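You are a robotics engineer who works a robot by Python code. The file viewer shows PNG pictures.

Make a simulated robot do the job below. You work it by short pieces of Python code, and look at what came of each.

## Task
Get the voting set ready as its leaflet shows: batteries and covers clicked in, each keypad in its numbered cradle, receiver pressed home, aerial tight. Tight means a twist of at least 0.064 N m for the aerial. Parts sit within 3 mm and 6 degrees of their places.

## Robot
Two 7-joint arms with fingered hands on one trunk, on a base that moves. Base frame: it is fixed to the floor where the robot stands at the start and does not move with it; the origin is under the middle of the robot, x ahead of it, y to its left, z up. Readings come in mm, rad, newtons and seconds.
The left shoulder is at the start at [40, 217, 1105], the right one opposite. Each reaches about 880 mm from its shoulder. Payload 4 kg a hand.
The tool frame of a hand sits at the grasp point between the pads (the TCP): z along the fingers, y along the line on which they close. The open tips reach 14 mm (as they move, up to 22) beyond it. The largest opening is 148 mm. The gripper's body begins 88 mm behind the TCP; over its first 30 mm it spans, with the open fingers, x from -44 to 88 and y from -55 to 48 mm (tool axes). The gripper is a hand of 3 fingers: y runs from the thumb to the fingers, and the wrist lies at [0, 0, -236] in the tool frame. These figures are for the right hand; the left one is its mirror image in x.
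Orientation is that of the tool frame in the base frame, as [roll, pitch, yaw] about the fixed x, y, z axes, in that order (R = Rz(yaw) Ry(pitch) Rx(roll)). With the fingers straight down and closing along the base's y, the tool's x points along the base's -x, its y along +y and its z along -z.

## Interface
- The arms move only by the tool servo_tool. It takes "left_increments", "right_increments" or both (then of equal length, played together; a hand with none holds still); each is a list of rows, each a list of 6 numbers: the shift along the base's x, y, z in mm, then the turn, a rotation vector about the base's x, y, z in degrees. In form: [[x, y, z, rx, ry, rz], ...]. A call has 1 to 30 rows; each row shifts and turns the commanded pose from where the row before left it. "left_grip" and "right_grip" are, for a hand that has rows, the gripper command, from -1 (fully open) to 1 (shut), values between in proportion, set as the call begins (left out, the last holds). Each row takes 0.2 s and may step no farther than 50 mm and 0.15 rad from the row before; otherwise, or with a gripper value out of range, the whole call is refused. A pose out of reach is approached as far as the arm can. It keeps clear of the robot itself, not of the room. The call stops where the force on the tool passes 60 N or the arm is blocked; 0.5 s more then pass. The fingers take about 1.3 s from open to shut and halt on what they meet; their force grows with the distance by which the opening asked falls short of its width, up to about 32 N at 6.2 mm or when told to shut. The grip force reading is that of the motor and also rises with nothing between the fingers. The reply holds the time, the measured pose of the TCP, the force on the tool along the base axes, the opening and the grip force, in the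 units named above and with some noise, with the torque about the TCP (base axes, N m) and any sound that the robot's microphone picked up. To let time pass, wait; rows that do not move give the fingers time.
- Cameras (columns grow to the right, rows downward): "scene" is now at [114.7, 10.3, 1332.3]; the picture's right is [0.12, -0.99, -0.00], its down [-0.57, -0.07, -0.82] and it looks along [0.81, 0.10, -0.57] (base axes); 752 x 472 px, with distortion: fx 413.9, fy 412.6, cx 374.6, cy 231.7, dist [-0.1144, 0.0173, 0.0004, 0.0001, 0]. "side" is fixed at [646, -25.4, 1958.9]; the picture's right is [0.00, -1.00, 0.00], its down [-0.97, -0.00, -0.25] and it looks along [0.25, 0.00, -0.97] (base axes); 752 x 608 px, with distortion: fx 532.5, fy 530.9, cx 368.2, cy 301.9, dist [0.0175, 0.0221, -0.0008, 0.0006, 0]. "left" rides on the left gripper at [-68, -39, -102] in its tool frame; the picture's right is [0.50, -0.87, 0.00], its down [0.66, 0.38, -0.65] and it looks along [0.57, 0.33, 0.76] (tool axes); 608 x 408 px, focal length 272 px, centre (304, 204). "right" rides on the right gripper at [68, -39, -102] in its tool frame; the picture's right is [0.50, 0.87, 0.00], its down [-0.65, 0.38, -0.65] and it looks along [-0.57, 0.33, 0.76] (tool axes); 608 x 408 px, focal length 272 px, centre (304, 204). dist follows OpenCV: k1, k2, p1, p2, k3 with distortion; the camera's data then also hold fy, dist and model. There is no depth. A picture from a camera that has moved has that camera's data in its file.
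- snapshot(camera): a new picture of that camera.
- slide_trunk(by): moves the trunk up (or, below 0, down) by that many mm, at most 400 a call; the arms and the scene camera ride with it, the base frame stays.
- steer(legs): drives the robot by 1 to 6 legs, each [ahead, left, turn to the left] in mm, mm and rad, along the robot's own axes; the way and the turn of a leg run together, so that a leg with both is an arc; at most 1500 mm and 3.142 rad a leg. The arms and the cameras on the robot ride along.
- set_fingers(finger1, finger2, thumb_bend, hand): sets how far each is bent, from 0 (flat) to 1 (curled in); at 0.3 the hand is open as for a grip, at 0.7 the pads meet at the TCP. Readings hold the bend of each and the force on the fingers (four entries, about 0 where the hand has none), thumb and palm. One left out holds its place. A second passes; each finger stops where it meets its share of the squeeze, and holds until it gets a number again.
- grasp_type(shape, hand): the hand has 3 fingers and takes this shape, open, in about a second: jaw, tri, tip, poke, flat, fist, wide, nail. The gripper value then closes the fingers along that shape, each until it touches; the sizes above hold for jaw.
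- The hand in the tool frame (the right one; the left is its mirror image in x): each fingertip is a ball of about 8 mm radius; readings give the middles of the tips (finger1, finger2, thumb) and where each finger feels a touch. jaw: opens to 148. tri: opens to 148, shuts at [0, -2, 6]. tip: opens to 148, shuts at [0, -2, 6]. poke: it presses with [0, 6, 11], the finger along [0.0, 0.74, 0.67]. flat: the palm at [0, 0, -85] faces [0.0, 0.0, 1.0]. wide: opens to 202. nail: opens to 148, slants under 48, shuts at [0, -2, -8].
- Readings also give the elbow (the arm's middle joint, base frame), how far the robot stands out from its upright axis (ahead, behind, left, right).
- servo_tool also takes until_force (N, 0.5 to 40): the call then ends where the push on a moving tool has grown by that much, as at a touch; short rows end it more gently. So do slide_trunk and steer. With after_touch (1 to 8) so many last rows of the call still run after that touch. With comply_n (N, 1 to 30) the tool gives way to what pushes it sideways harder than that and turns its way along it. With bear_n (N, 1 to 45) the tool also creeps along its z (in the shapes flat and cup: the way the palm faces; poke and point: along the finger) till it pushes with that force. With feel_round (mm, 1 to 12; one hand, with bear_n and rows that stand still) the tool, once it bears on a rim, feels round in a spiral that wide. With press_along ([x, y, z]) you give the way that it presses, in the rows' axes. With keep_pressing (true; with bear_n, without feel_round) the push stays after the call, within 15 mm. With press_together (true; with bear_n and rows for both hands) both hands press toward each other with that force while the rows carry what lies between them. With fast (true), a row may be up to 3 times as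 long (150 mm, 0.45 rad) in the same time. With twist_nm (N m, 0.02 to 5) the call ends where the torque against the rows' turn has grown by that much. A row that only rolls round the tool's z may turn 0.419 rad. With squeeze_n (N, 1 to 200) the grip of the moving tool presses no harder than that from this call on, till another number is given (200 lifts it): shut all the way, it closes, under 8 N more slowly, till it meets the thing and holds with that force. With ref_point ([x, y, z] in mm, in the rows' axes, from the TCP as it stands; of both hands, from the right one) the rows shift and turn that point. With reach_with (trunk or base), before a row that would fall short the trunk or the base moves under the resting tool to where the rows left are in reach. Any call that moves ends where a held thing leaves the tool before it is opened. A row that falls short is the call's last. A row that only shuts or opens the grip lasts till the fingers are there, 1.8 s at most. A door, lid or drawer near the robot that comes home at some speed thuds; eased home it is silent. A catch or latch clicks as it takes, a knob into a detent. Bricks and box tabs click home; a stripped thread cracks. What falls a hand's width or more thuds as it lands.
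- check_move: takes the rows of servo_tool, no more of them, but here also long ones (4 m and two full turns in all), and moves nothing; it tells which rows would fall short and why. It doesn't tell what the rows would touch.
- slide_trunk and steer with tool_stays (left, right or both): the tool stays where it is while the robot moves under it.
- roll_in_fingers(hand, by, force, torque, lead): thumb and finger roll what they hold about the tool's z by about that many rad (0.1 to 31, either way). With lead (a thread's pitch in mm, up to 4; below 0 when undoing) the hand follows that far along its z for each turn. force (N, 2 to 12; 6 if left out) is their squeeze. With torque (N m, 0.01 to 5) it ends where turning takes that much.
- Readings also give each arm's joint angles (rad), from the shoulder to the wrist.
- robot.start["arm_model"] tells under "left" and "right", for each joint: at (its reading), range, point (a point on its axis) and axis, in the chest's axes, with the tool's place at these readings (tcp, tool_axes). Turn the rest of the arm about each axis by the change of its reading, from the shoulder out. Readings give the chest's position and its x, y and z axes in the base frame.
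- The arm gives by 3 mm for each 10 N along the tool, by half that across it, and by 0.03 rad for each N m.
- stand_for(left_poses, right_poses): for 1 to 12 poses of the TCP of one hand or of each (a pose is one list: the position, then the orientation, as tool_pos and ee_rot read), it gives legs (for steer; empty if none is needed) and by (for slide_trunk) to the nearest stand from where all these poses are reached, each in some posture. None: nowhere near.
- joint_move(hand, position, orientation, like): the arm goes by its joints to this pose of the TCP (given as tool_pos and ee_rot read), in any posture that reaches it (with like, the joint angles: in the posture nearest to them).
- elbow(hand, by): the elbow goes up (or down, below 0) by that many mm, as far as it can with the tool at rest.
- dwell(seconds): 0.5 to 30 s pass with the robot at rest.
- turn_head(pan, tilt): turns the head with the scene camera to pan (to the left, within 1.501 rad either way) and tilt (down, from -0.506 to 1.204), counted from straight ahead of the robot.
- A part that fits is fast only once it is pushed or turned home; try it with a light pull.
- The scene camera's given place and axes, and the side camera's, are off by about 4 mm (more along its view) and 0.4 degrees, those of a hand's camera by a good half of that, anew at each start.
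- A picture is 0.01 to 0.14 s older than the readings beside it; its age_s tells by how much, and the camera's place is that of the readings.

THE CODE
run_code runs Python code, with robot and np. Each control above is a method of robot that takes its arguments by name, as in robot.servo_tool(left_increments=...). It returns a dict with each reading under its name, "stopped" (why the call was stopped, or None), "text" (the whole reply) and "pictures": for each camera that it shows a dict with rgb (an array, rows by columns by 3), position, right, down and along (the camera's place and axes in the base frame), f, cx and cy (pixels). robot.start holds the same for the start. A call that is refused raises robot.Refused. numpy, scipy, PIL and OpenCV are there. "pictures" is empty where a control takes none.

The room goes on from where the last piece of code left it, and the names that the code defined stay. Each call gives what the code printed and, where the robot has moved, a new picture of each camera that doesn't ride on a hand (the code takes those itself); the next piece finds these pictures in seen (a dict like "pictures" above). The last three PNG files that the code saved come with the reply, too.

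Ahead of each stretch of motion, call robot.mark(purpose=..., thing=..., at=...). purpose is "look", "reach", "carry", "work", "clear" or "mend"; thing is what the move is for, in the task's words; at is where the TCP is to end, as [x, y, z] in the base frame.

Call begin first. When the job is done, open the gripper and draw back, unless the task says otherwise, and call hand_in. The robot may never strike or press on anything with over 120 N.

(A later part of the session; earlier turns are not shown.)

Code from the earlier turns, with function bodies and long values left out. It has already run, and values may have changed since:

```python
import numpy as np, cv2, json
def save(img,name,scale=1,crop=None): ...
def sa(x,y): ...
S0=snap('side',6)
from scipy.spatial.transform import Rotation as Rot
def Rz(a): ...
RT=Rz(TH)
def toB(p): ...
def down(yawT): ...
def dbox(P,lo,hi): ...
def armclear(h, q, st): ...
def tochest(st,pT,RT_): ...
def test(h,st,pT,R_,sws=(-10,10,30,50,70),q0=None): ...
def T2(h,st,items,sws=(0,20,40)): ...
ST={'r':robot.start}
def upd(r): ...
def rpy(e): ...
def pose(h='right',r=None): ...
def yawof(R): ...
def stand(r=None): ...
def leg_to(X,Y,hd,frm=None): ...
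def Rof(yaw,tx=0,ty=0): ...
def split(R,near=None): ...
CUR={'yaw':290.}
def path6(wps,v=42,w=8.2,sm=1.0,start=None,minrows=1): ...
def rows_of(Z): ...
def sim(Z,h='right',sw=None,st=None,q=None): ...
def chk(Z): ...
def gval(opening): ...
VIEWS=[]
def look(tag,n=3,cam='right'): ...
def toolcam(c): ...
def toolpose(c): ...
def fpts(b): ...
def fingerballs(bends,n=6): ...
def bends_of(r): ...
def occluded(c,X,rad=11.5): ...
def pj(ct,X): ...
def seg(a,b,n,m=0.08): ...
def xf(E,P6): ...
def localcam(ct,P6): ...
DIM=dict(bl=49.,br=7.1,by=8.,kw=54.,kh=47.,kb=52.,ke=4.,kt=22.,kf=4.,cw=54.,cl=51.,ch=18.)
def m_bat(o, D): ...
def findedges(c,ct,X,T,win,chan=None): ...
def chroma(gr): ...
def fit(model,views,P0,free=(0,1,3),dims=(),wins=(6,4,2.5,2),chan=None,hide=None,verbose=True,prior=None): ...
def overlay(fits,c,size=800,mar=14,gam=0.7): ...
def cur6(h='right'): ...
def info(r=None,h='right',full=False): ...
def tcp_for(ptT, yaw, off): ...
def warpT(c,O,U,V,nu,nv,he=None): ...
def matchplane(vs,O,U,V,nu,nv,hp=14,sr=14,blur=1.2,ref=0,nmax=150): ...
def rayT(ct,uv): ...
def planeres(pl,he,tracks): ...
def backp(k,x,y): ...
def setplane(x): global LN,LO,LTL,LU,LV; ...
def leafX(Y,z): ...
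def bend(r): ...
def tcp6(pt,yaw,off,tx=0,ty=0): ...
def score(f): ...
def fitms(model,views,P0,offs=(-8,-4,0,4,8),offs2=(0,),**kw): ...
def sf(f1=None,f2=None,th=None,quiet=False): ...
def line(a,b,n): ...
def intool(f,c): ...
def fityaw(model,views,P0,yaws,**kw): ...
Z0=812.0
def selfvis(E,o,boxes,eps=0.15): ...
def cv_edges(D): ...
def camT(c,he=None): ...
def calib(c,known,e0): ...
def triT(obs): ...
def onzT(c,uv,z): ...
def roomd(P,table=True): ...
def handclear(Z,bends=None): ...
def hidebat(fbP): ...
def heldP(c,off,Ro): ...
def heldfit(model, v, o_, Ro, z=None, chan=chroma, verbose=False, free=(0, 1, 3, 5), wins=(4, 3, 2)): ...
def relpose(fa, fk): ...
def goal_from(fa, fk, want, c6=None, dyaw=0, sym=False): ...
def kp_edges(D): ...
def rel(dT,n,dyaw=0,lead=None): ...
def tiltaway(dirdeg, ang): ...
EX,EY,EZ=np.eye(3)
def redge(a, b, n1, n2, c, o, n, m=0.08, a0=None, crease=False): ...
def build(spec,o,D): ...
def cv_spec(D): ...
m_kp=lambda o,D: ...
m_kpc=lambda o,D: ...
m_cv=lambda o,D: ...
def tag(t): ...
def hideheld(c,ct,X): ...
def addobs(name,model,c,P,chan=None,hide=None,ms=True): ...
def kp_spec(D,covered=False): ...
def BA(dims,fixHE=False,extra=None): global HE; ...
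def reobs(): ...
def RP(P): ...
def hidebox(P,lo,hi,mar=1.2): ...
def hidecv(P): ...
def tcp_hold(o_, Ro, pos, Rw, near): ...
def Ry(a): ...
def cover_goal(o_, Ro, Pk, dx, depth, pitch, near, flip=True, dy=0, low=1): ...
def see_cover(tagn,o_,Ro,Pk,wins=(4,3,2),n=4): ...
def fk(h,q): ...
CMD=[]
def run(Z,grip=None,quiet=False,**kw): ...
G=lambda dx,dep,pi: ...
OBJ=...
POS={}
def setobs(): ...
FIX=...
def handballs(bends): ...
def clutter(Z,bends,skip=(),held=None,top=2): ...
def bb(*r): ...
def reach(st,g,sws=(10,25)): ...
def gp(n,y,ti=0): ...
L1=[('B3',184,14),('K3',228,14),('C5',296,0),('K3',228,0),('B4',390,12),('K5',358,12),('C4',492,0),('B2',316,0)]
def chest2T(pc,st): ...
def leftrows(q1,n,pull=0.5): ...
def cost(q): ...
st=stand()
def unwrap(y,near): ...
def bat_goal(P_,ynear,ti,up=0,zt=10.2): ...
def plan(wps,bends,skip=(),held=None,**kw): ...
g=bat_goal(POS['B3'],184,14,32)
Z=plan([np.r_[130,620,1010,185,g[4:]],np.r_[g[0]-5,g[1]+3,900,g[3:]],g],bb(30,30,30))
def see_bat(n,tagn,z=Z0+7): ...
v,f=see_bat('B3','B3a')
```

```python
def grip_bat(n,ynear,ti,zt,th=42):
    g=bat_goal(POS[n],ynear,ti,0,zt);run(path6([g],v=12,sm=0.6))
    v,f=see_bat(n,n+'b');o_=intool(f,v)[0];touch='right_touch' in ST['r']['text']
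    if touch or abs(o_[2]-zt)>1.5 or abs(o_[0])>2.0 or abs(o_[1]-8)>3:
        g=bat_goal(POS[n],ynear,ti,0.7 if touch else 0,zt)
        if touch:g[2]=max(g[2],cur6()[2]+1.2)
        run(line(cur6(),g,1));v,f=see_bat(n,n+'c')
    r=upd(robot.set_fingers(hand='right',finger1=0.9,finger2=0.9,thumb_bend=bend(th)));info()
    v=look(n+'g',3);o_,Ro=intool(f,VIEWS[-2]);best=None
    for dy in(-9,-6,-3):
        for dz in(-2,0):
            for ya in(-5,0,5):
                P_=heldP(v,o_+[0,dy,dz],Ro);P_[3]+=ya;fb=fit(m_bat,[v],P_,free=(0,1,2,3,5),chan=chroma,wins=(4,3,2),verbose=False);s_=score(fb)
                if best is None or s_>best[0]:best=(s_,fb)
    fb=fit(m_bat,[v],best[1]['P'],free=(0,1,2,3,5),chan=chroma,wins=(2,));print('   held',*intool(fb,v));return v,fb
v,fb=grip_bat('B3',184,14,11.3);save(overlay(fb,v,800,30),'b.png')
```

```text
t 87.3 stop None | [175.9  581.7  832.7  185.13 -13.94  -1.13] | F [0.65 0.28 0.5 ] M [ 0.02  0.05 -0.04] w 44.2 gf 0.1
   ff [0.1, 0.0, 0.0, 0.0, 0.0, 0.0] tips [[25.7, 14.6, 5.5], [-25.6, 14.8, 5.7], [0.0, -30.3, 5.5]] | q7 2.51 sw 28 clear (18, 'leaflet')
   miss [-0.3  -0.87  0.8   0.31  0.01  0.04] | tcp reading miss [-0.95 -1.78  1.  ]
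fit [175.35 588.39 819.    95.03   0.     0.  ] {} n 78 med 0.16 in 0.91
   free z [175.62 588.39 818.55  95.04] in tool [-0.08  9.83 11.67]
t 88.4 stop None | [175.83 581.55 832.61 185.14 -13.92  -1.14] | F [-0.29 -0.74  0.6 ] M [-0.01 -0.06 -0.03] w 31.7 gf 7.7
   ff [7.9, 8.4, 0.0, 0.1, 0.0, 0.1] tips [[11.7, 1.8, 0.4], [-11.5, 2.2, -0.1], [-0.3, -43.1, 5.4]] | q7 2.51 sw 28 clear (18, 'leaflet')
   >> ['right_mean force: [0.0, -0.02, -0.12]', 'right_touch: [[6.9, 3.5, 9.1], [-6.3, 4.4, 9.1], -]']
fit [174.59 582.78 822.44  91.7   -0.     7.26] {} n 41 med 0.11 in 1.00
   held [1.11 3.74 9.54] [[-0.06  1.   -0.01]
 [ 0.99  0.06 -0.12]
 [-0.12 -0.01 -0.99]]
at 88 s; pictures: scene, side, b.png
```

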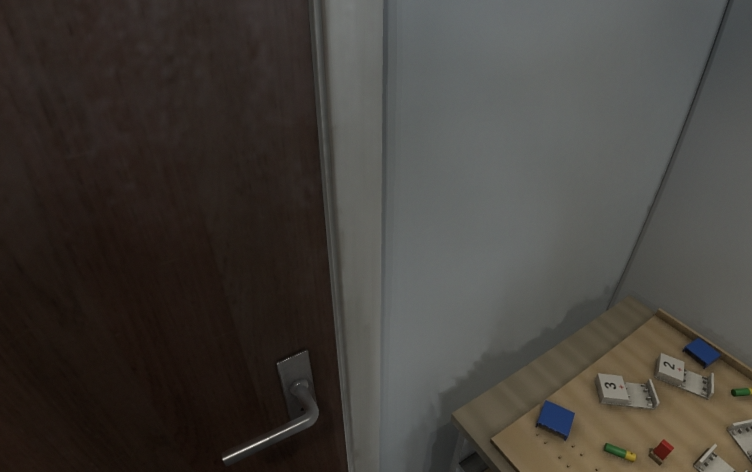

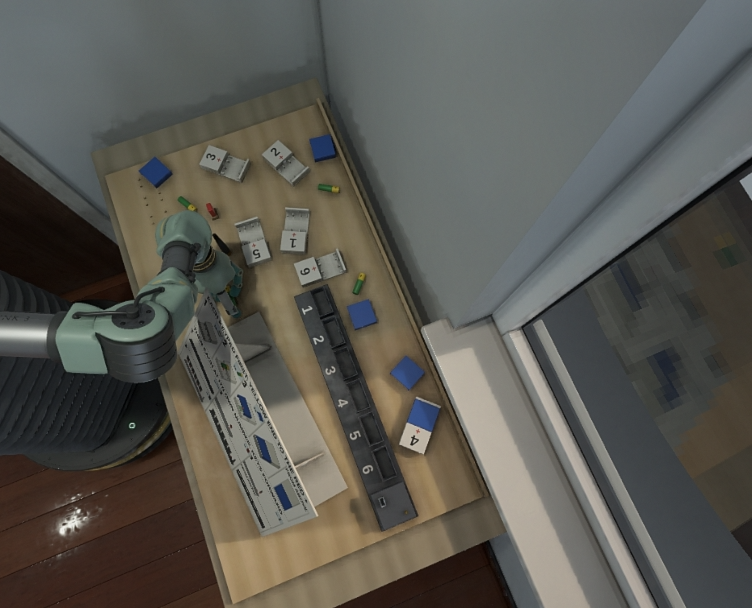

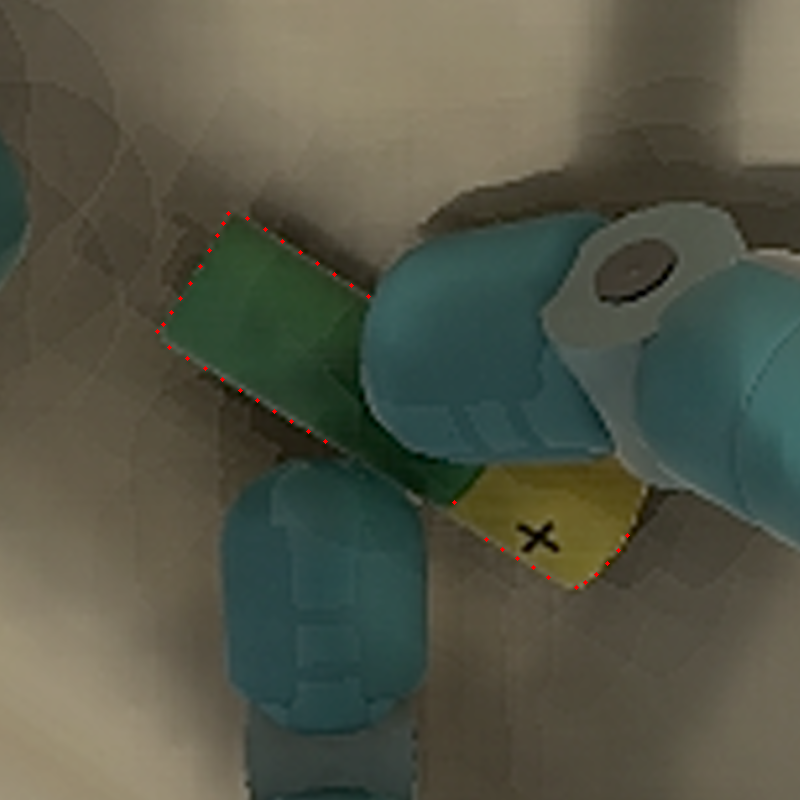

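```python
def m_aer(o,D):
    a0=np.arctan2(o[1],o[0]);E=[]
    zs=[1,D['az0'],D['az0']+.1,D['az1'],D['ah']];rs=[D['ar0'],D['ar0'],D['ar1'],D['ar1'],D['ar2']]
    for s_ in(-1,1):
        a=a0+s_*np.arccos(6/np.hypot(o[0],o[1]));u=np.array([np.cos(a),np.sin(a),0])
        E+=[seg(u*rs[0]+EZ*1,u*rs[1]+EZ*zs[1],4,.15),seg(u*rs[2]+EZ*zs[2],u*rs[3]+EZ*zs[3],14),seg(u*rs[3]+EZ*zs[3],u*rs[4]+EZ*zs[4],16)]
    aa=a0+np.linspace(-1,1,7)
    for z,r_ in((0,rs[0]),(zs[1],rs[2])):E.append(np.c_[r_*np.cos(aa),r_*np.sin(aa),np.full(7,z),-np.sin(aa),np.cos(aa),np.zeros(7)])
    return np.vstack(E)
DIM.update(az0=10,az1=55,ah=116,ar0=6.3,ar1=6.3,ar2=3.5);DIM0=dict(DIM)
fa=fit(m_aer,[tag('F1a'),tag('B3a'),tag('B3b')],[202,683,Z0,0],free=(0,1),dims=('az0','ar0','ar1','ar2'),wins=(6,4,3,2))
print(triT([(tag('F1a'),(223.5,89.5)),(S0,sa(497,498))]))
save(np.hstack([overlay(fa,tag('F1a'),600),overlay(fa,tag('B3a'),600)]),'a.png')
FIX['aerial'][0][:2]=fa['P'][:2];POS.pop('B3');setobs()
o_,Ro=intool(fb,v)
def batplace(o_,Ro,Pk,dx,h,near,roll=0,dy=0,pitch=0):
    # battery level in the keypad's frame, centre h over the board; the hand rolled by roll about the battery
    Rk=Rz(np.radians(Pk[3]));ax=Ro[:,0];up=np.array([0,0,-1.]);up=up-ax*(up@ax);up/=np.linalg.norm(up);Rb=np.c_[ax,np.cross(up,ax),up]
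    Rw=Rk@Ry(pitch)@Rot.from_euler('x',roll,degrees=True).as_matrix()
    return tcp_hold(o_,Rb,Pk[:3]+Rk@[dx,dy,h],Rw,near)
def heldbat(o_,Ro): return (o_+np.linspace(-18,18,5)[:,None]*Ro[:,0],[7.5]*5)
for roll in(0,-5,5):
    g=batplace(o_,Ro,POS['K5'],0,11.7,358,roll);print(roll,g,clutter([g],bb(22,22,43),('K5',),None,3),reach(stand(),g))
```

```text
fit [202.33 687.06 812.     0.     0.     0.  ] {'az0': 11.75, 'ar0': 7.77, 'ar1': 7.57, 'ar2': 3.49} n 157 med 0.25 in 0.76
(array([203.37, 688.1 , 919.37]), [0.2, 0.2])
0 [265.28 710.12 833.61 361.65   6.68  -0.21] [('aerial', 3.7, 0, 23), ('K1', 26.8, 0, 9), ('receiver', 46.0, 0, 43)] (546, ['sw10 ok clr 10 leaf q7 -0.9 q2 1.2 q5 -2.0 yaw 362', 'sw25 ok clr 33 leaf q7 -0.9 q2 1.2 q5 -1.7 yaw 362'])
-5 [266.15 710.09 833.69 361.36   6.85   4.77] [('aerial', 7.8, 0, 23), ('K1', 23.3, 0, 9), ('receiver', 48.6, 0, 50)] (566, ['sw10 ok clr 12 leaf q7 -1.1 q2 1.1 q5 -1.9 yaw 361', 'sw25 ok clr 34 leaf q7 -1.0 q2 1.1 q5 -1.6 yaw 361'])
5 [264.42 710.14 833.45 361.94   6.54  -5.18] [('aerial', -1.9, 0, 57), ('K1', 30.0, 0, 10), ('receiver', 41.1, 0, 41)] (527, ['sw10 ok clr 10 leaf q7 -0.8 q2 1.2 q5 -2.1 yaw 362', 'sw25 ok clr 33 leaf q7 -0.7 q2 1.2 q5 -1.9 yaw 362'])
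at 88 s; pictures: a.png
```

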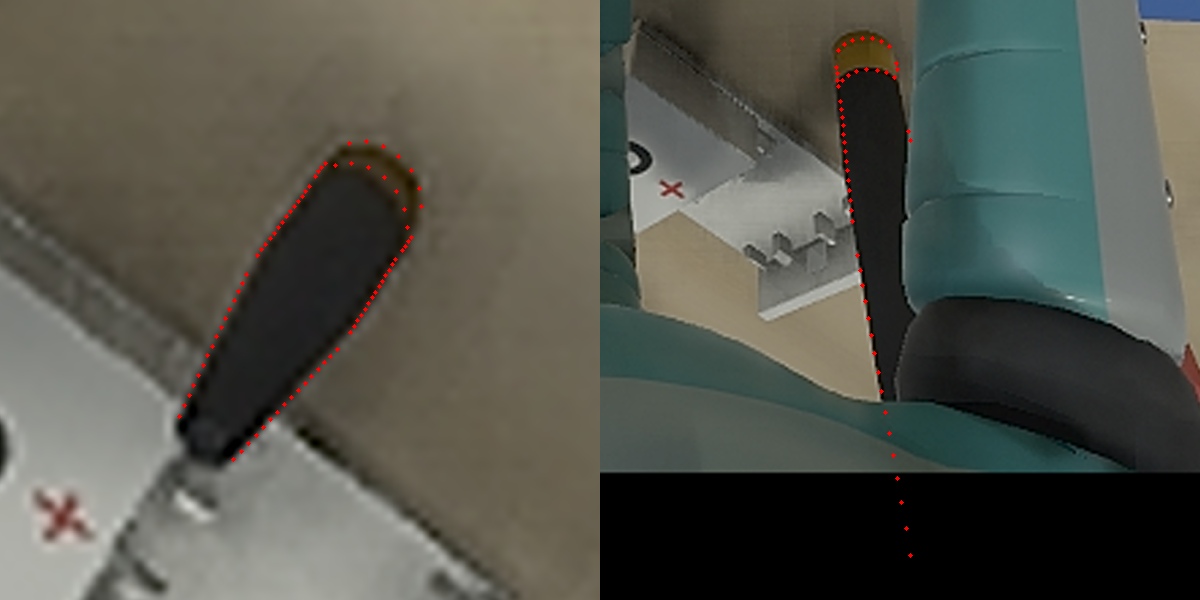

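```python
FIX['aerial']=(np.array([202.6,687.3,Z0,0,0,0.]),[-6.5,-6.5,0],[6.5,6.5,118]);setobs()
robot.mark(purpose='carry',thing='battery',at=toB([266.5,710,834]).tolist())
c6=cur6();gh=batplace(o_,Ro,POS['K5'],-0.4,35,358,-8)
Z=plan([np.r_[c6[0]+2,c6[1]+4,890,c6[3:]],[225,622,965,235,-6,0],[278,690,960,325,3,5],np.r_[gh[0]+5,gh[1],905,gh[3:]],gh],bb(14,14,43),held=heldbat(o_,Ro))
sim(np.vstack([Z,batplace(o_,Ro,POS['K5'],0,11.7,358,-8)]))
```

```text
sim sw=None: rows 27 maxerr 0.0 minclear 2 leaflet @row 6; end q [ 1.34  1.15 -1.87  1.18 -1.6   1.25 -1.13] sw 24 q7 range -1.13..2.50
  clutter [('leaflet', 3.3, 6, 64), ('K5', 5.1, 26, 17), ('aerial', 12.1, 26, 23)]
  check: every row is in reach
  sim sw=None: rows 28 maxerr 0.0 minclear 2 leaflet @row 6; end q [ 1.28  1.12 -1.86  1.13 -1.56  1.2  -1.14] sw 25 q7 range -1.14..2.50
at 88 s; pictures: scene, side
```

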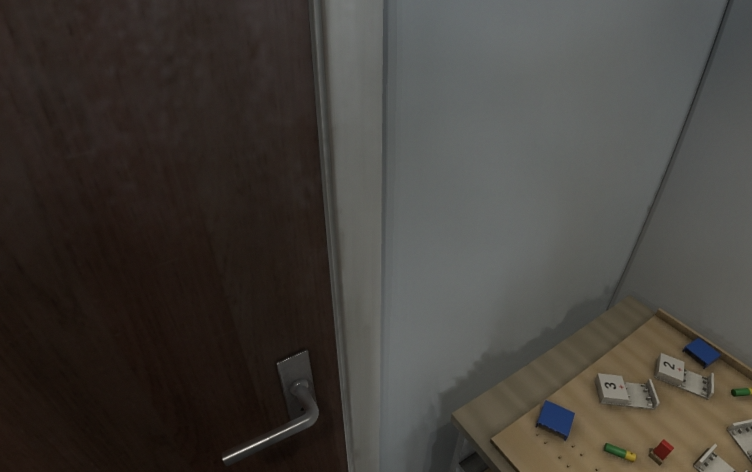

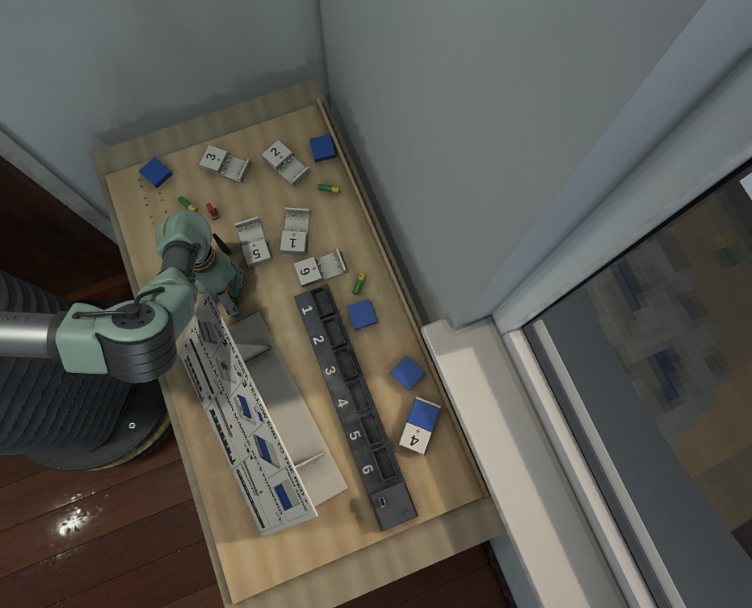

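```python
Z=plan([np.r_[c6[0]+2,c6[1]+8,900,c6[3:]],[190,622,975,186,-13,0],[235,675,985,230,-6,0],[280,702,968,335,3,6],np.r_[gh[0]+6,gh[1],905,gh[3:]],gh],bb(14,14,43),('K5',),held=heldbat(o_,Ro))
cl=clutter(Z[1:],bb(14,14,43),('K5',),heldbat(o_,Ro),1)
def see_batbay(tagn,o_,Ro,Pk,wins=(5,4,3,2),n=4,zfix=None):
    v=look(tagn,n)
    fb=fit(m_bat,[v],heldP(v,o_,Ro),free=(0,1,2,3,5),chan=chroma,wins=wins)
    fK=fit(m_kp,[v],Pk,free=(0,1,2,3),hide=hidebox(fb['P'],[-24.5,-7,-7],[25.5,7,7],0.8),wins=wins)
    print('  battery in keypad',relpose(fb,fK),'| in tool',intool(fb,v)[0],intool(fb,v)[1][:,0]);return v,fb,fK
if cl[0][1]>9:
    run(Z);v,fb,fK=see_batbay('K5a',o_,Ro,POS['K5']);save(overlay([fK,fb],v,1100),'b.png');save(v['rgb'],'a.png',2)
```

```text
sim sw=None: rows 29 maxerr 0.0 minclear 19 leaflet @row 0; end q [ 1.35  1.15 -1.88  1.18 -1.59  1.25 -1.13] sw 24 q7 range -1.13..2.50
  clutter [('aerial', 12.1, 28, 23), ('leaflet', 25.2, 0, 64), ('K1', 39.9, 28, 10)]
  check: every row is in reach
t 95.3 stop None | [266.37 711.24 854.75 360.88   7.04   7.97] | F [-0.58 -0.1   0.6 ] M [-0.03  0.    0.01] w 32.4 gf 7.2
   ff [7.7, 7.8, 0.0, 0.0, 0.0, 0.0] tips [[11.5, 2.4, -0.1], [-11.5, 2.2, -0.1], [-0.3, -43.1, 5.4]] | q7 -1.12 sw 23 clear (47, 'leaflet')
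   >> ['right_touch: [[7.2, 4.8, 8.9], [-7.5, 3.7, 9.4], -]']
   miss [-0.32  0.77 -2.24 -0.3   0.08  0.22] | tcp reading miss [ 1.85  0.16 -1.1 ]
fit [264.66 707.97 842.59 -92.2   -7.54  -2.05] {} n 36 med 0.05 in 1.00
fit [264.16 707.01 812.81 268.26   0.     0.  ] {} n 67 med 0.09 in 0.87
  battery in keypad [-0.97  0.47 29.78 -0.46 -7.54 -2.05] | in tool [-0.11  4.75 11.8 ] [-0.07  0.99 -0.15]
at 95 s; pictures: scene, side, b.png, a.png
```

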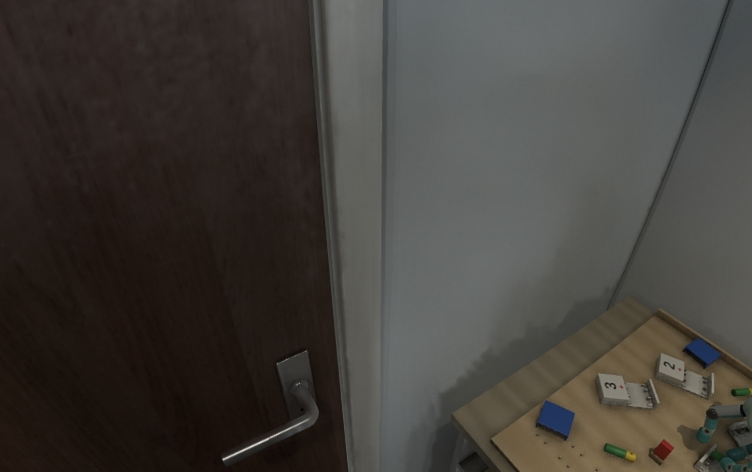

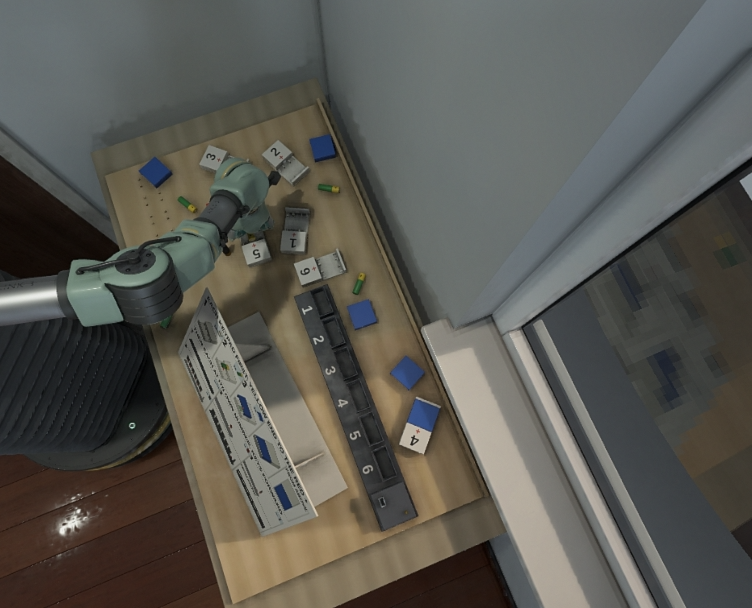

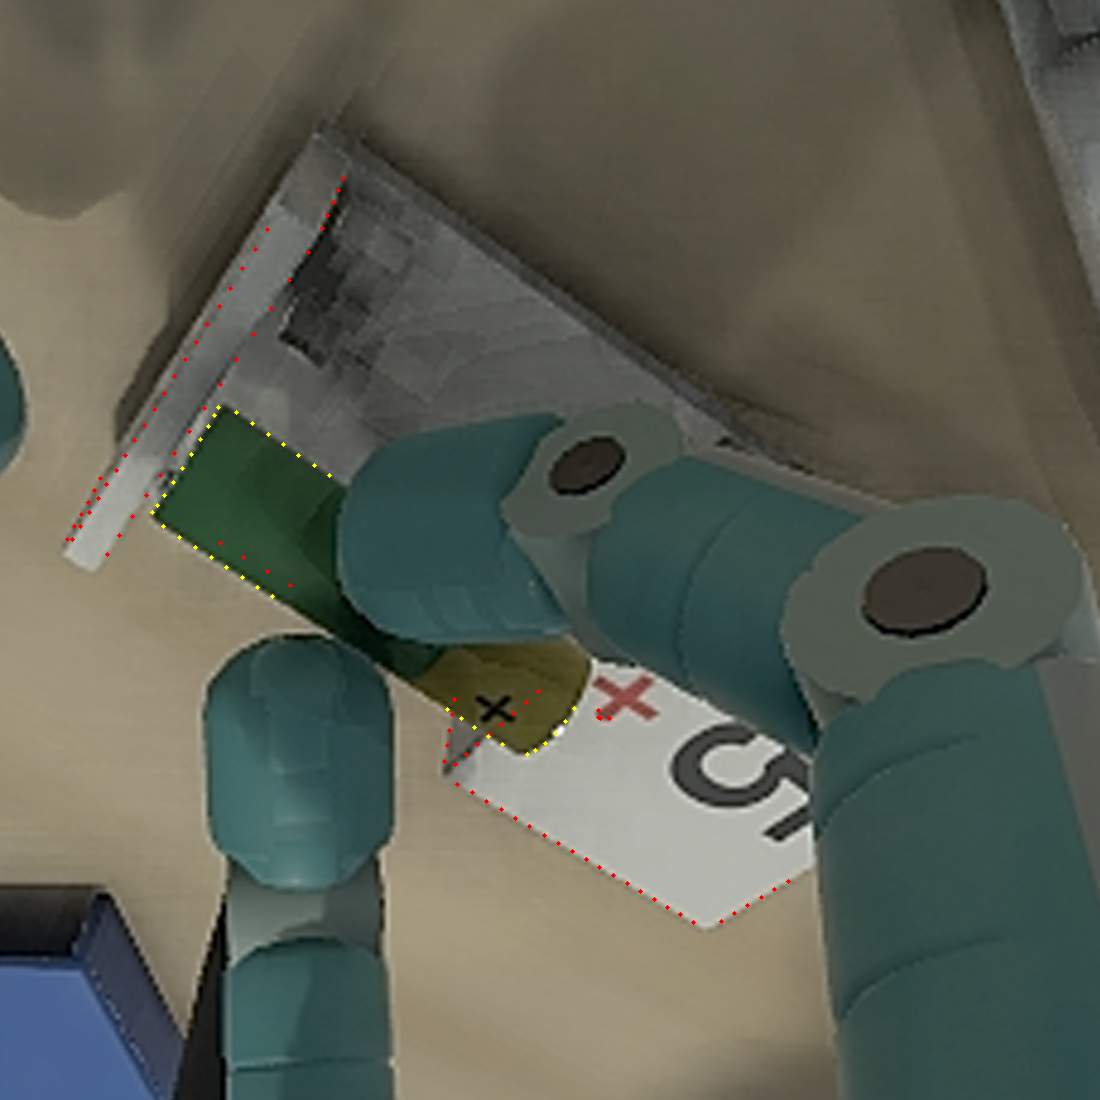

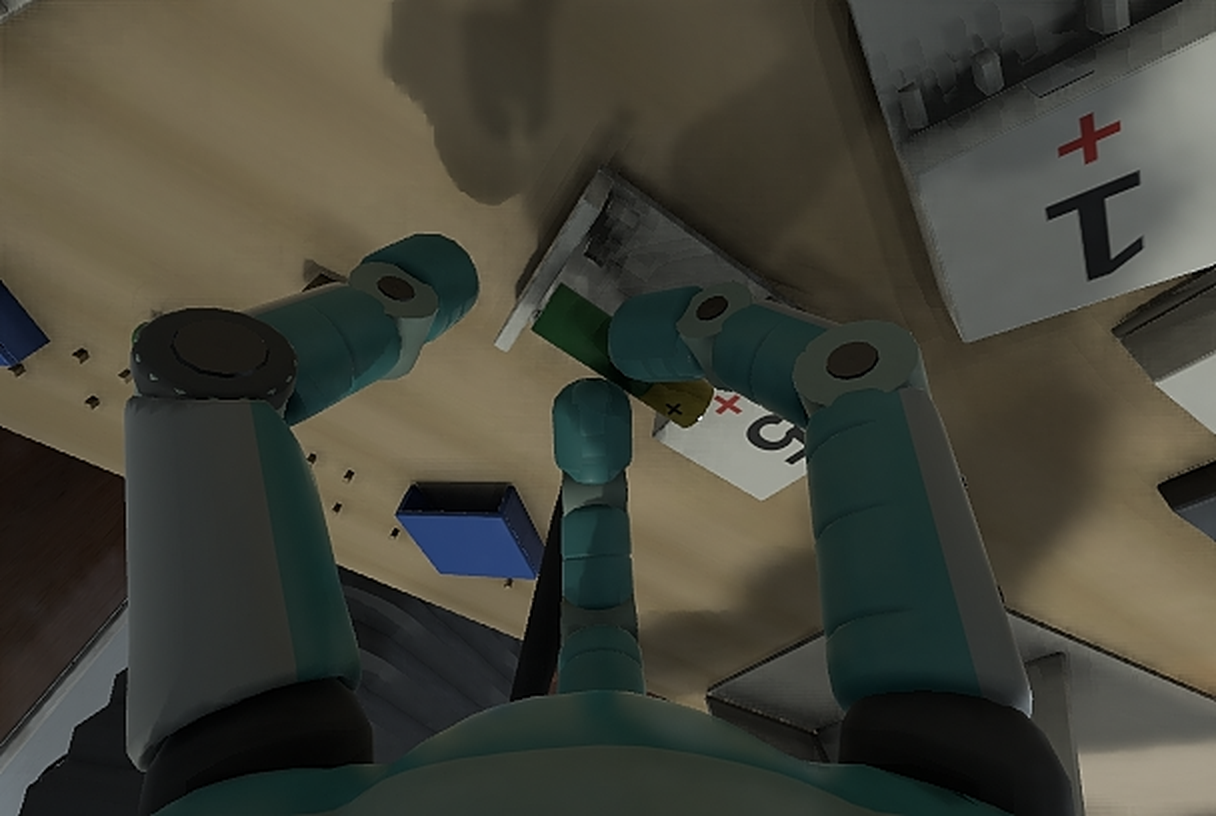

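```python
def see_batbay(tagn,o_,Ro,Pk,z,wins=(5,4,3,2),n=4):
    v=look(tagn,n)
    fb0=fit(m_bat,[v],heldP(v,o_,Ro),free=(0,1,2,3,5),chan=chroma,wins=wins,verbose=False);o1,R1=intool(fb0,v)
    fb=heldfit(m_bat,v,o1,R1,z,wins=(2.5,2))
    fK=fit(m_kp,[v],Pk,free=(0,1,2,3),hide=hidebox(fb['P'],[-24.5,-7,-7],[25.5,7,7],0.8),wins=wins)
    t=[l for l in ST['r']['text'].split('\n') if l.startswith('right_touch')]
    print('  battery in keypad',relpose(fb,fK),'| in tool',intool(fb,v)[0],intool(fb,v)[1][:,0],'free',o1);return v,fb,fK
v,fb,fK=see_batbay('K5b',*intool(fb,v),fK['P'],10.6);o_,Ro=intool(fb,v)
def bat_down(o_,Ro,Pk,near,roll,h0,h1=15.5,pitch=0):
    G=lambda h:batplace(o_,Ro,Pk,-0.4,h,near,roll,0,pitch)
    n=max(2,int(round((h0-h1)/3)))
    return run(np.vstack([cur6()[None],G(h0)[None],line(G(h0),G(h1),n)]),until_force=3.0)
robot.mark(purpose='work',thing='battery',at=toB([266.5,710,834]).tolist())
bat_down(o_,Ro,fK['P'],360,-8,31,17)
v,fb,fK=see_batbay('K5c',o_,Ro,fK['P'],10.6);save(overlay([fK,fb],v,1100),'b.png')
```

```text
fit [264.13 707.   812.79 268.27   0.     0.  ] {} n 65 med 0.09 in 0.86
  battery in keypad [-1.39  1.39 30.93 -1.7  -7.54 -0.32] | in tool [ 0.64  4.23 10.6 ] [-0.08  0.99 -0.12] free [-0.1   4.75 11.8 ]
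t 97.1 stop None | [265.49 712.   843.01 362.87   7.04   7.86] | F [ 0.36 -1.    0.  ] M [ 0.01 -0.    0.  ] w 32.5 gf 8.6
   ff [8.0, 8.0, 0.0, 0.0, 0.0, 0.0] tips [[11.5, 2.4, -0.1], [-11.5, 2.2, -0.1], [-0.3, -43.1, 5.4]] | q7 -1.15 sw 24 clear (41, 'leaflet')
   >> ['right_touch: [[7.0, 6.0, 8.7], [-6.7, 3.9, 9.1], -]']
   miss [ 0.71  1.74  2.17  0.24 -0.05  0.11] | tcp reading miss [0.09 1.17 4.06]
fit [265.05 707.23 811.79 268.27   0.     0.  ] {} n 95 med 0.13 in 0.92
  battery in keypad [-1.73 -0.23 20.14  1.19 -7.2  -1.25] | in tool [ 0.66  4.41 10.61] [-0.07  0.99 -0.14] free [-0.37  5.2  12.26]
at 97 s; pictures: scene, side, b.png
```

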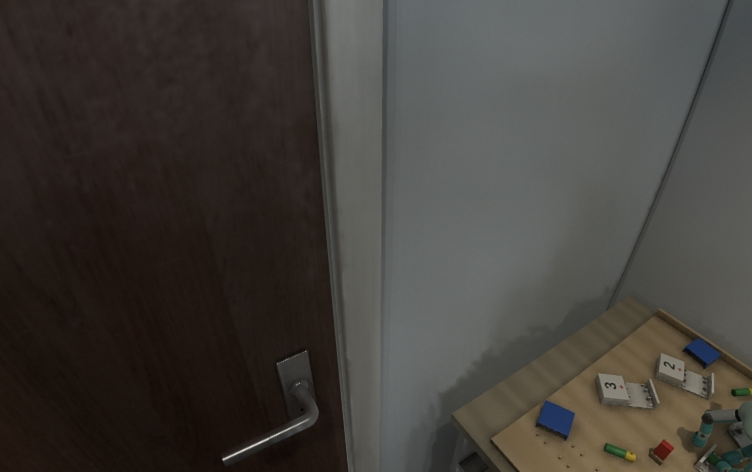

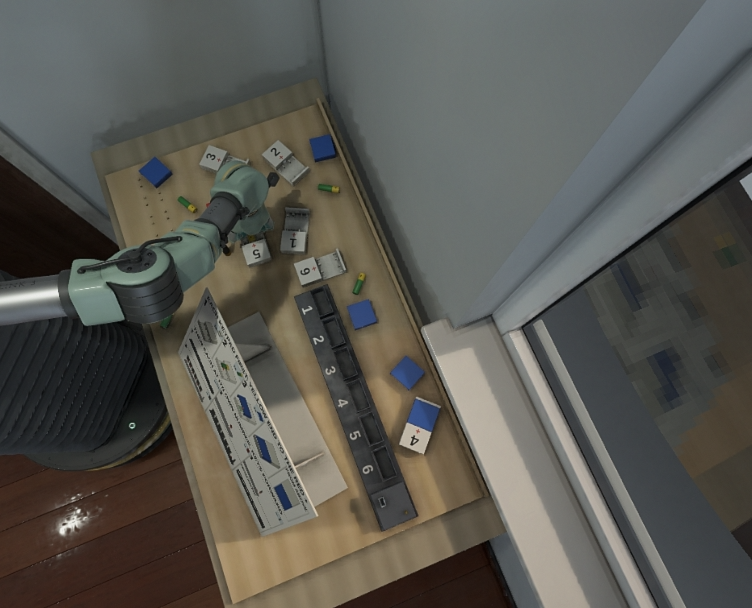

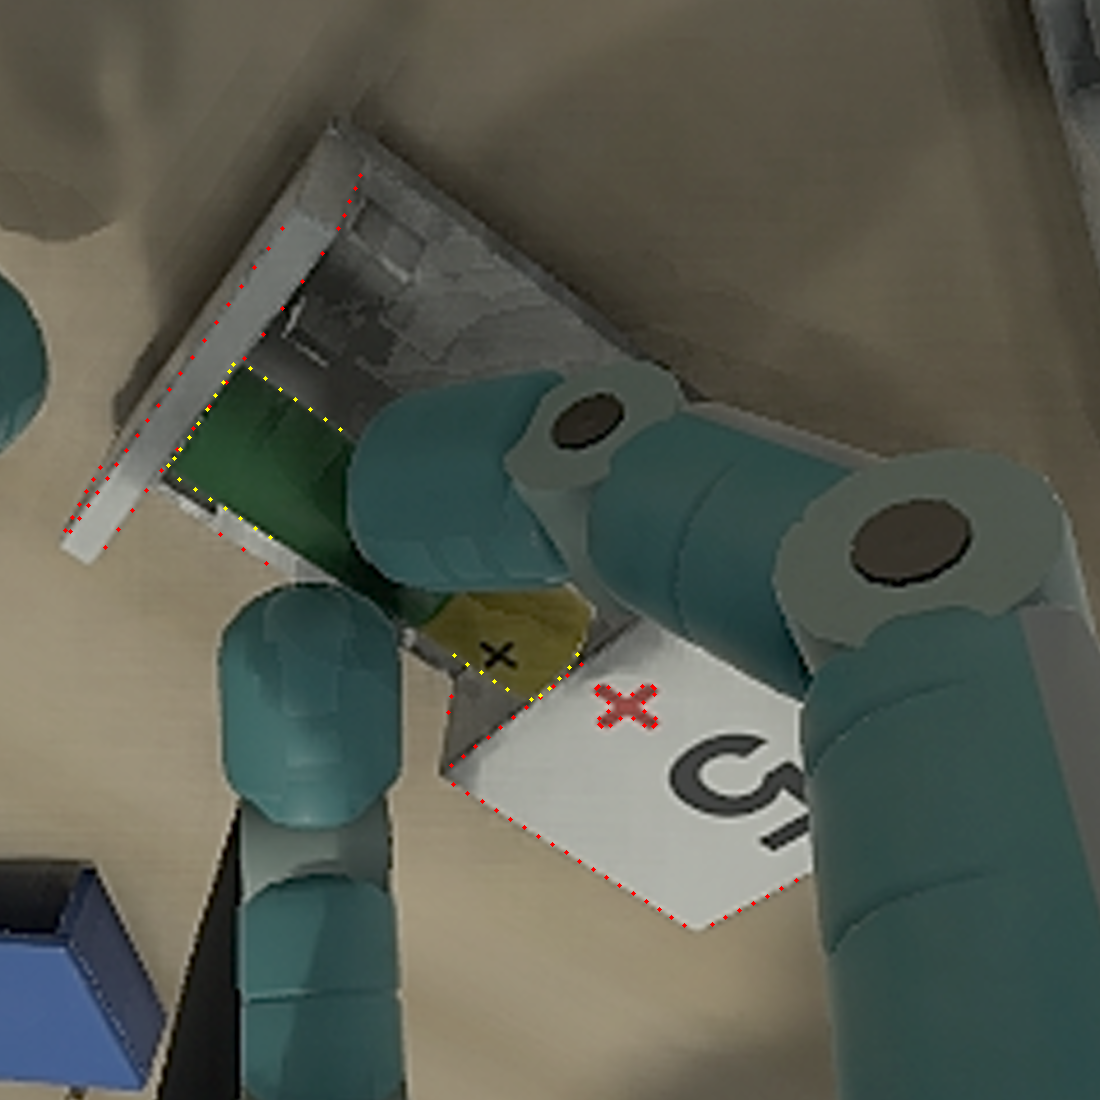

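```python
CP={'p':cur6()}
def run(Z,grip=None,quiet=False,**kw):
    rows=rows_of(Z);r=None
    nc=int(np.ceil(len(rows)/30));k=int(np.ceil(len(rows)/nc))
    for i in range(0,len(rows),k):
        a=dict(right_increments=rows[i:i+k],**kw)
        if grip is not None and i==0:a['right_grip']=float(grip)
        r=upd(robot.servo_tool(**a));CUR['yaw']=Z[min(i+k,len(rows))][3]
        if r['stopped']:break
    c6=cur6();m=c6.copy();m[:3]=(c6[:3]+pose()[0])/2;CMD.append((Z[0].copy(),Z[-1].copy(),c6,pose()[0],r['stopped']))
    F=np.array(r['right_ft_force'])@RT;loaded=np.linalg.norm(F)>2.5
    if loaded:m[2]-=0.3*F[2]
    if r['stopped']:CP['p']=m
    else:
        a=0.1 if np.linalg.norm(np.diff(Z[:,:3],axis=0),axis=1).sum()>80 or loaded else 0.35
        CP['p']=Z[-1]+a*(m-Z[-1])
    if not quiet:info();print('   miss',c6-Z[-1],'| tcp reading miss',pose()[0]-Z[-1][:3])
    return r
def cp(): return CP['p'].copy()
_path6=path6
def path6(wps,start=None,**kw): return _path6(wps,start=cp() if start is None else start,**kw)
def rel(dT,n,dyaw=0,lead=None):
    c6=cp();g=c6.copy();g[:3]+=dT;g[3]+=dyaw
    if lead is None:return line(c6,g,n)
    m=c6.copy();m[:3]+=lead;m[3]+=dyaw;g[:2]=m[:2]+np.array(dT)[:2]
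    return np.vstack([c6[None],line(m,g,n)])
Rk=RP(fK['P'])
run(rel([0,0,-13],8,-0.5,lead=Rk@[0.5,0.5,-1]),until_force=17)
v,fb,fK=see_batbay('K5d',o_,Ro,fK['P'],10.6,wins=(7,5,3,2));save(overlay([fK,fb],v,1100),'b.png')
```

```text
t 98.4 stop stopped in row 5 (right hand): the held thing left the tool; the commanded pose is now the measured one | [266.18 710.71 840.63 362.51   6.92   7.91] | F [-0.3  -0.21  0.7 ] M [-0.01 -0.03  0.  ] w 31.2 gf 0.0
   ff [0.0, 0.0, 0.0, 0.0, 0.1, 0.1] tips [[5.6, 2.0, -3.0], [-5.5, 1.1, -3.2], [-0.3, -43.1, 5.4]] | q7 -1.14 sw 25 clear (39, 'leaflet')
   >> ['stopped in row 5 (right hand): the held thing left the tool; the commanded pose is now the measured one']
   miss [ 0.2  -0.77 10.62  0.13 -0.12  0.05] | tcp reading miss [-0.16 -0.64 11.79]
fit [264.49 705.5  812.17 268.78   0.     0.  ] {} n 99 med 0.13 in 0.90
  battery in keypad [-0.33  1.86 17.16  6.82 -7.29 -8.24] | in tool [ 1.4   6.32 10.49] [ 0.03  0.96 -0.27] free [-0.73  6.95 14.01]
at 98 s; pictures: scene, side, b.png
```

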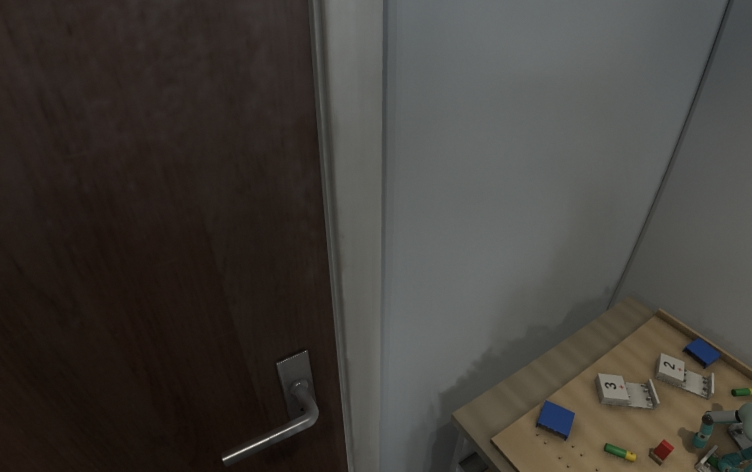

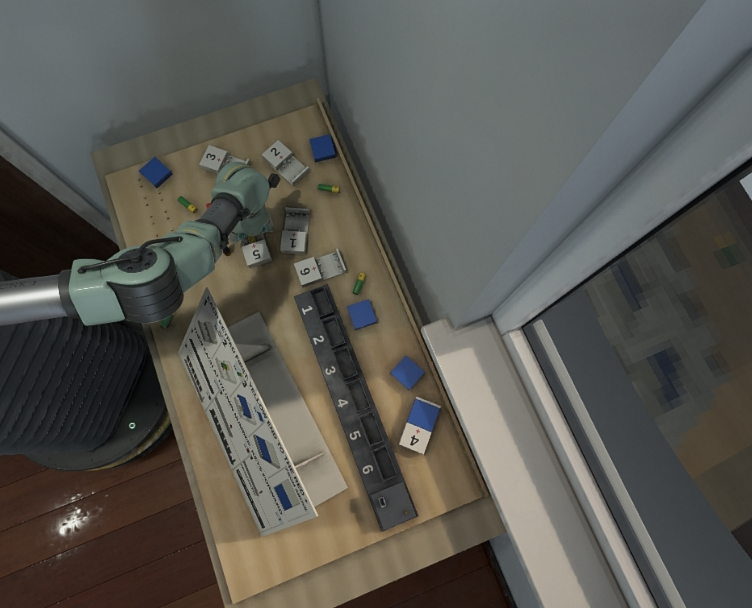

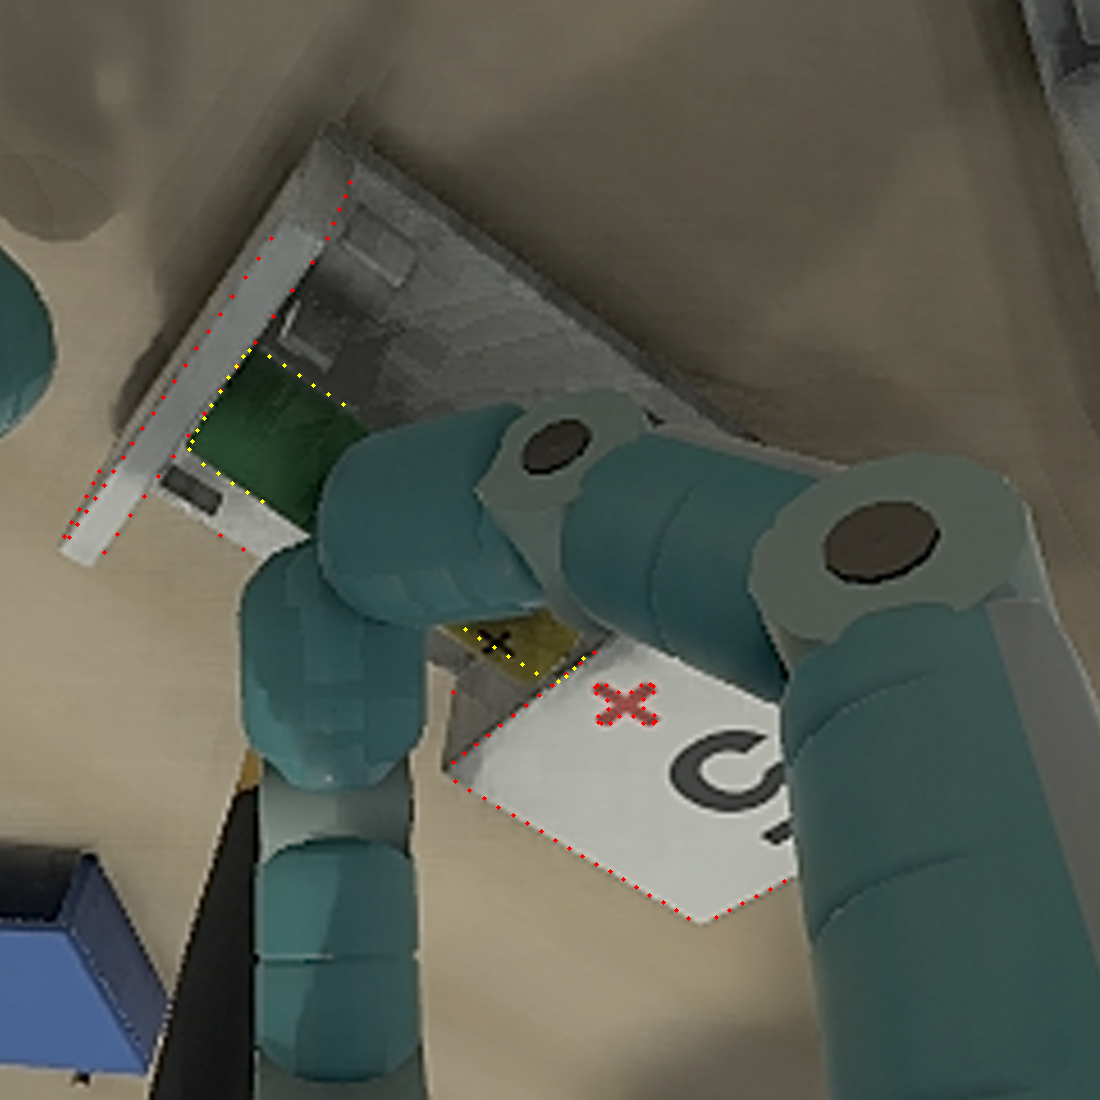

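```python
robot.mark(purpose='work',thing='battery',at=toB([265,707,832]).tolist())
run(rel([0,0,-14],9,lead=Rk@[4,-0.3,0.5]),until_force=17)
v=look('K5e',3);fK=fit(m_kp,[v],fK['P'],free=(0,1,2,3),wins=(6,4,3,2))
fb=fit(m_bat,[v],np.r_[fK['P'][:2],fK['P'][2]+11.7,fK['P'][3],0,0],free=(0,1,2),chan=chroma);print(relpose(fb,fK))
save(overlay([fK,fb],v,1100),'b.png')
```

```text
t 100.6 stop None | [266.58 706.05 835.06 362.29   7.05   7.58] | F [ 1.73 -3.26 13.2 ] M [-0.04  0.04  0.  ] w 30.1 gf 14.4
   ff [14.4, 14.9, 0.0, 0.0, 0.0, 0.0] tips [[6.0, 0.6, -3.0], [-5.5, 0.7, -4.1], [-0.3, -43.1, 5.4]] | q7 -1.15 sw 25 clear (34, 'leaflet')
   >> ['right_touch: [[-0.2, 2.0, 0.4], [-0.6, 1.7, 0.6], -]', 'heard: snap']
   miss [ 1.   -0.74  7.84 -0.22  0.13 -0.33] | tcp reading miss [ 2.46 -1.77  6.28]
fit [263.63 705.03 813.67 268.81   0.     0.  ] {} n 103 med 0.12 in 0.83
fit [262.55 705.84 823.85 268.81   0.     0.  ] {} n 33 med 0.21 in 0.94
[-0.79 -1.1  10.18  0.    0.    0.  ]
at 101 s; pictures: scene, side, b.png
```

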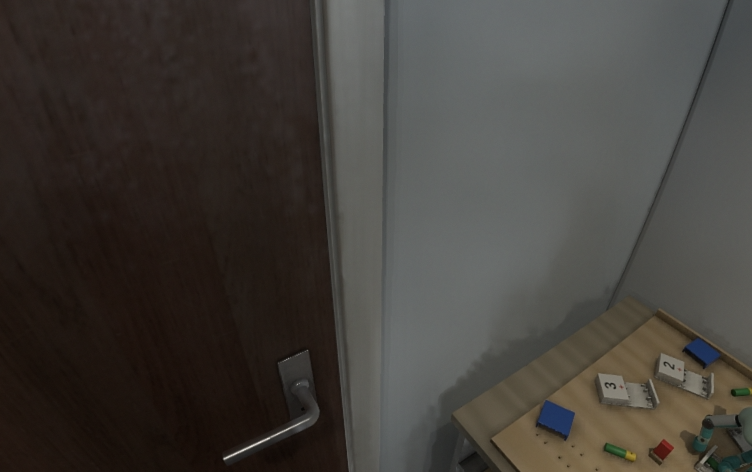

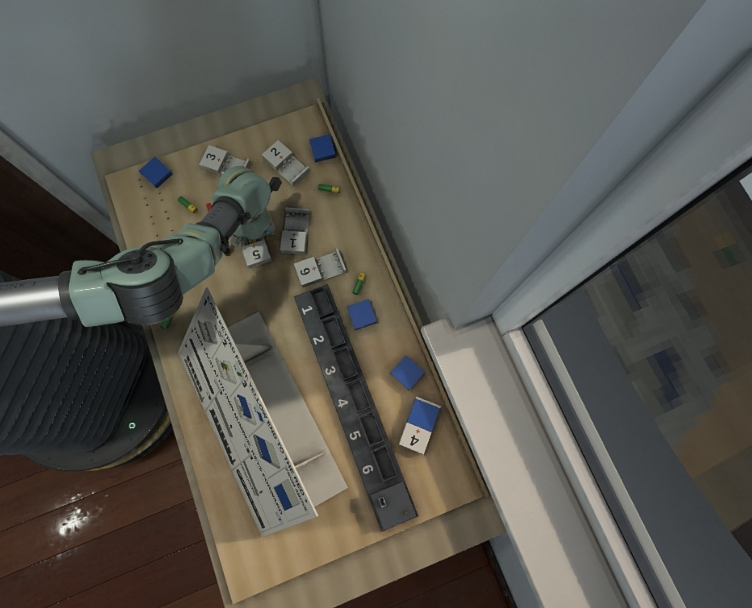

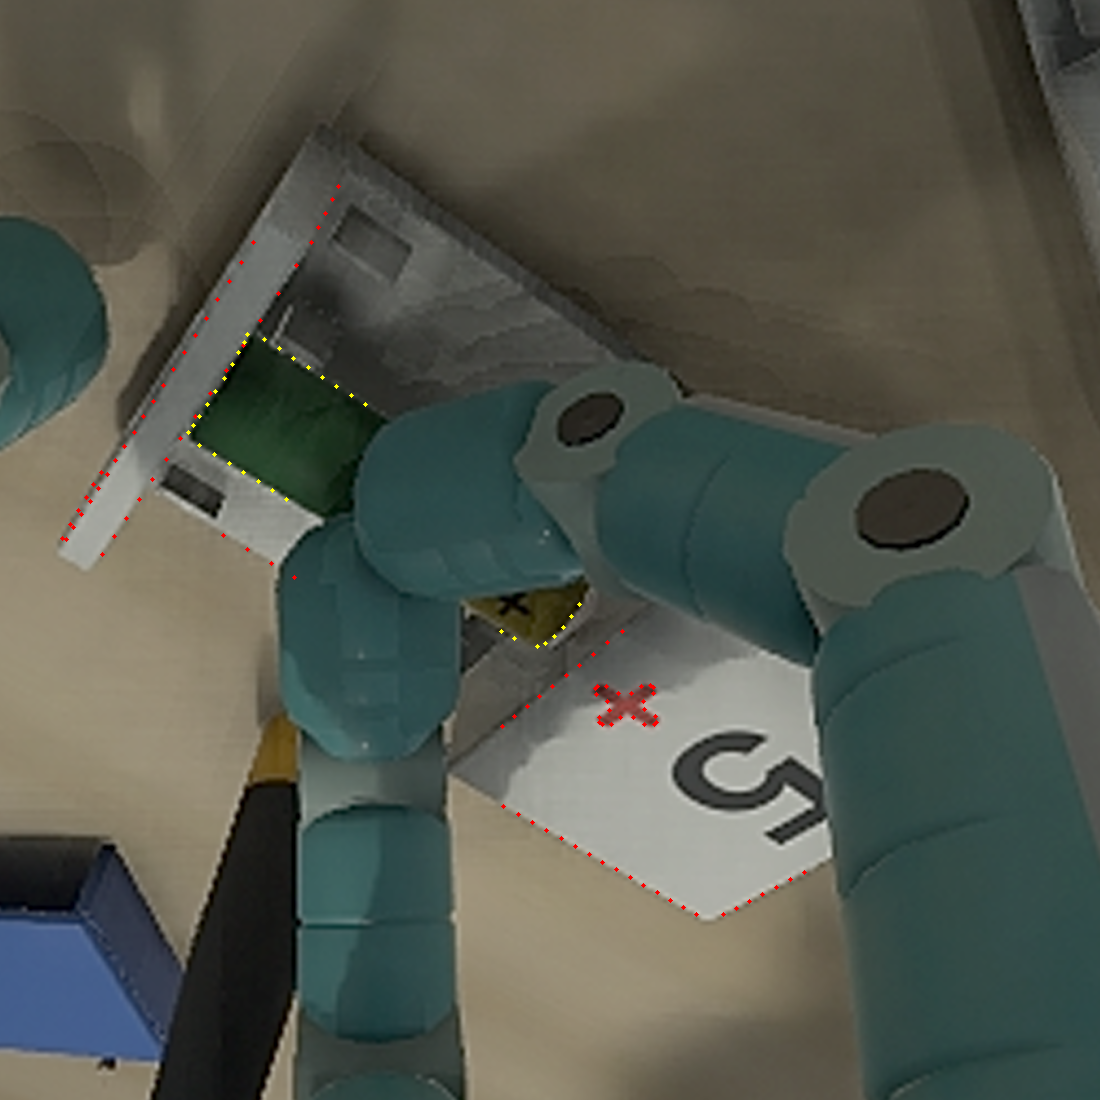

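```python
robot.mark(purpose='work',thing='keypad 5',at=toB([269,735,836]).tolist())
c=cp();a=c.copy();a[2]+=4.5;b=a.copy();b[:2]+=[3,30]
run(np.vstack([c[None],_path6([b],start=a,v=8,sm=0.6)]))
v=look('K5f',3);P_=fK['P'].copy();P_[:2]+=[3,28];P_[2]=Z0
fK=fitms(m_kp,[v],P_,offs=(-6,-3,0,3,6),offs2=(-3,0,3),wins=(5,3,2));save(overlay([fK],v,900),'b.png')
```

```text
t 101.3 stop stopped in row 2 (right hand): the held thing left the tool; the commanded pose is now the measured one | [267.59 706.33 833.66 362.21   6.95   7.68] | F [-0.13 -0.06  4.  ] M [ 0.    0.01 -0.03] w 30.7 gf 0.0
   ff [0.0, 0.0, 0.1, 0.0, 0.0, 0.0] tips [[6.0, 0.6, -3.0], [-5.5, 0.7, -4.1], [-0.3, -43.1, 5.4]] | q7 -1.16 sw 25 clear (34, 'leaflet')
   >> ['stopped in row 2 (right hand): the held thing left the tool; the commanded pose is now the measured one']
   miss [ -1.17 -30.33   1.64  -0.27   0.02  -0.2 ] | tcp reading miss [ -0.18 -31.1    1.87]
fit [263.97 726.17 812.   268.09   0.     0.  ] {} n 30 med 0.36 in 0.67
at 101 s; pictures: scene, side, b.png
```

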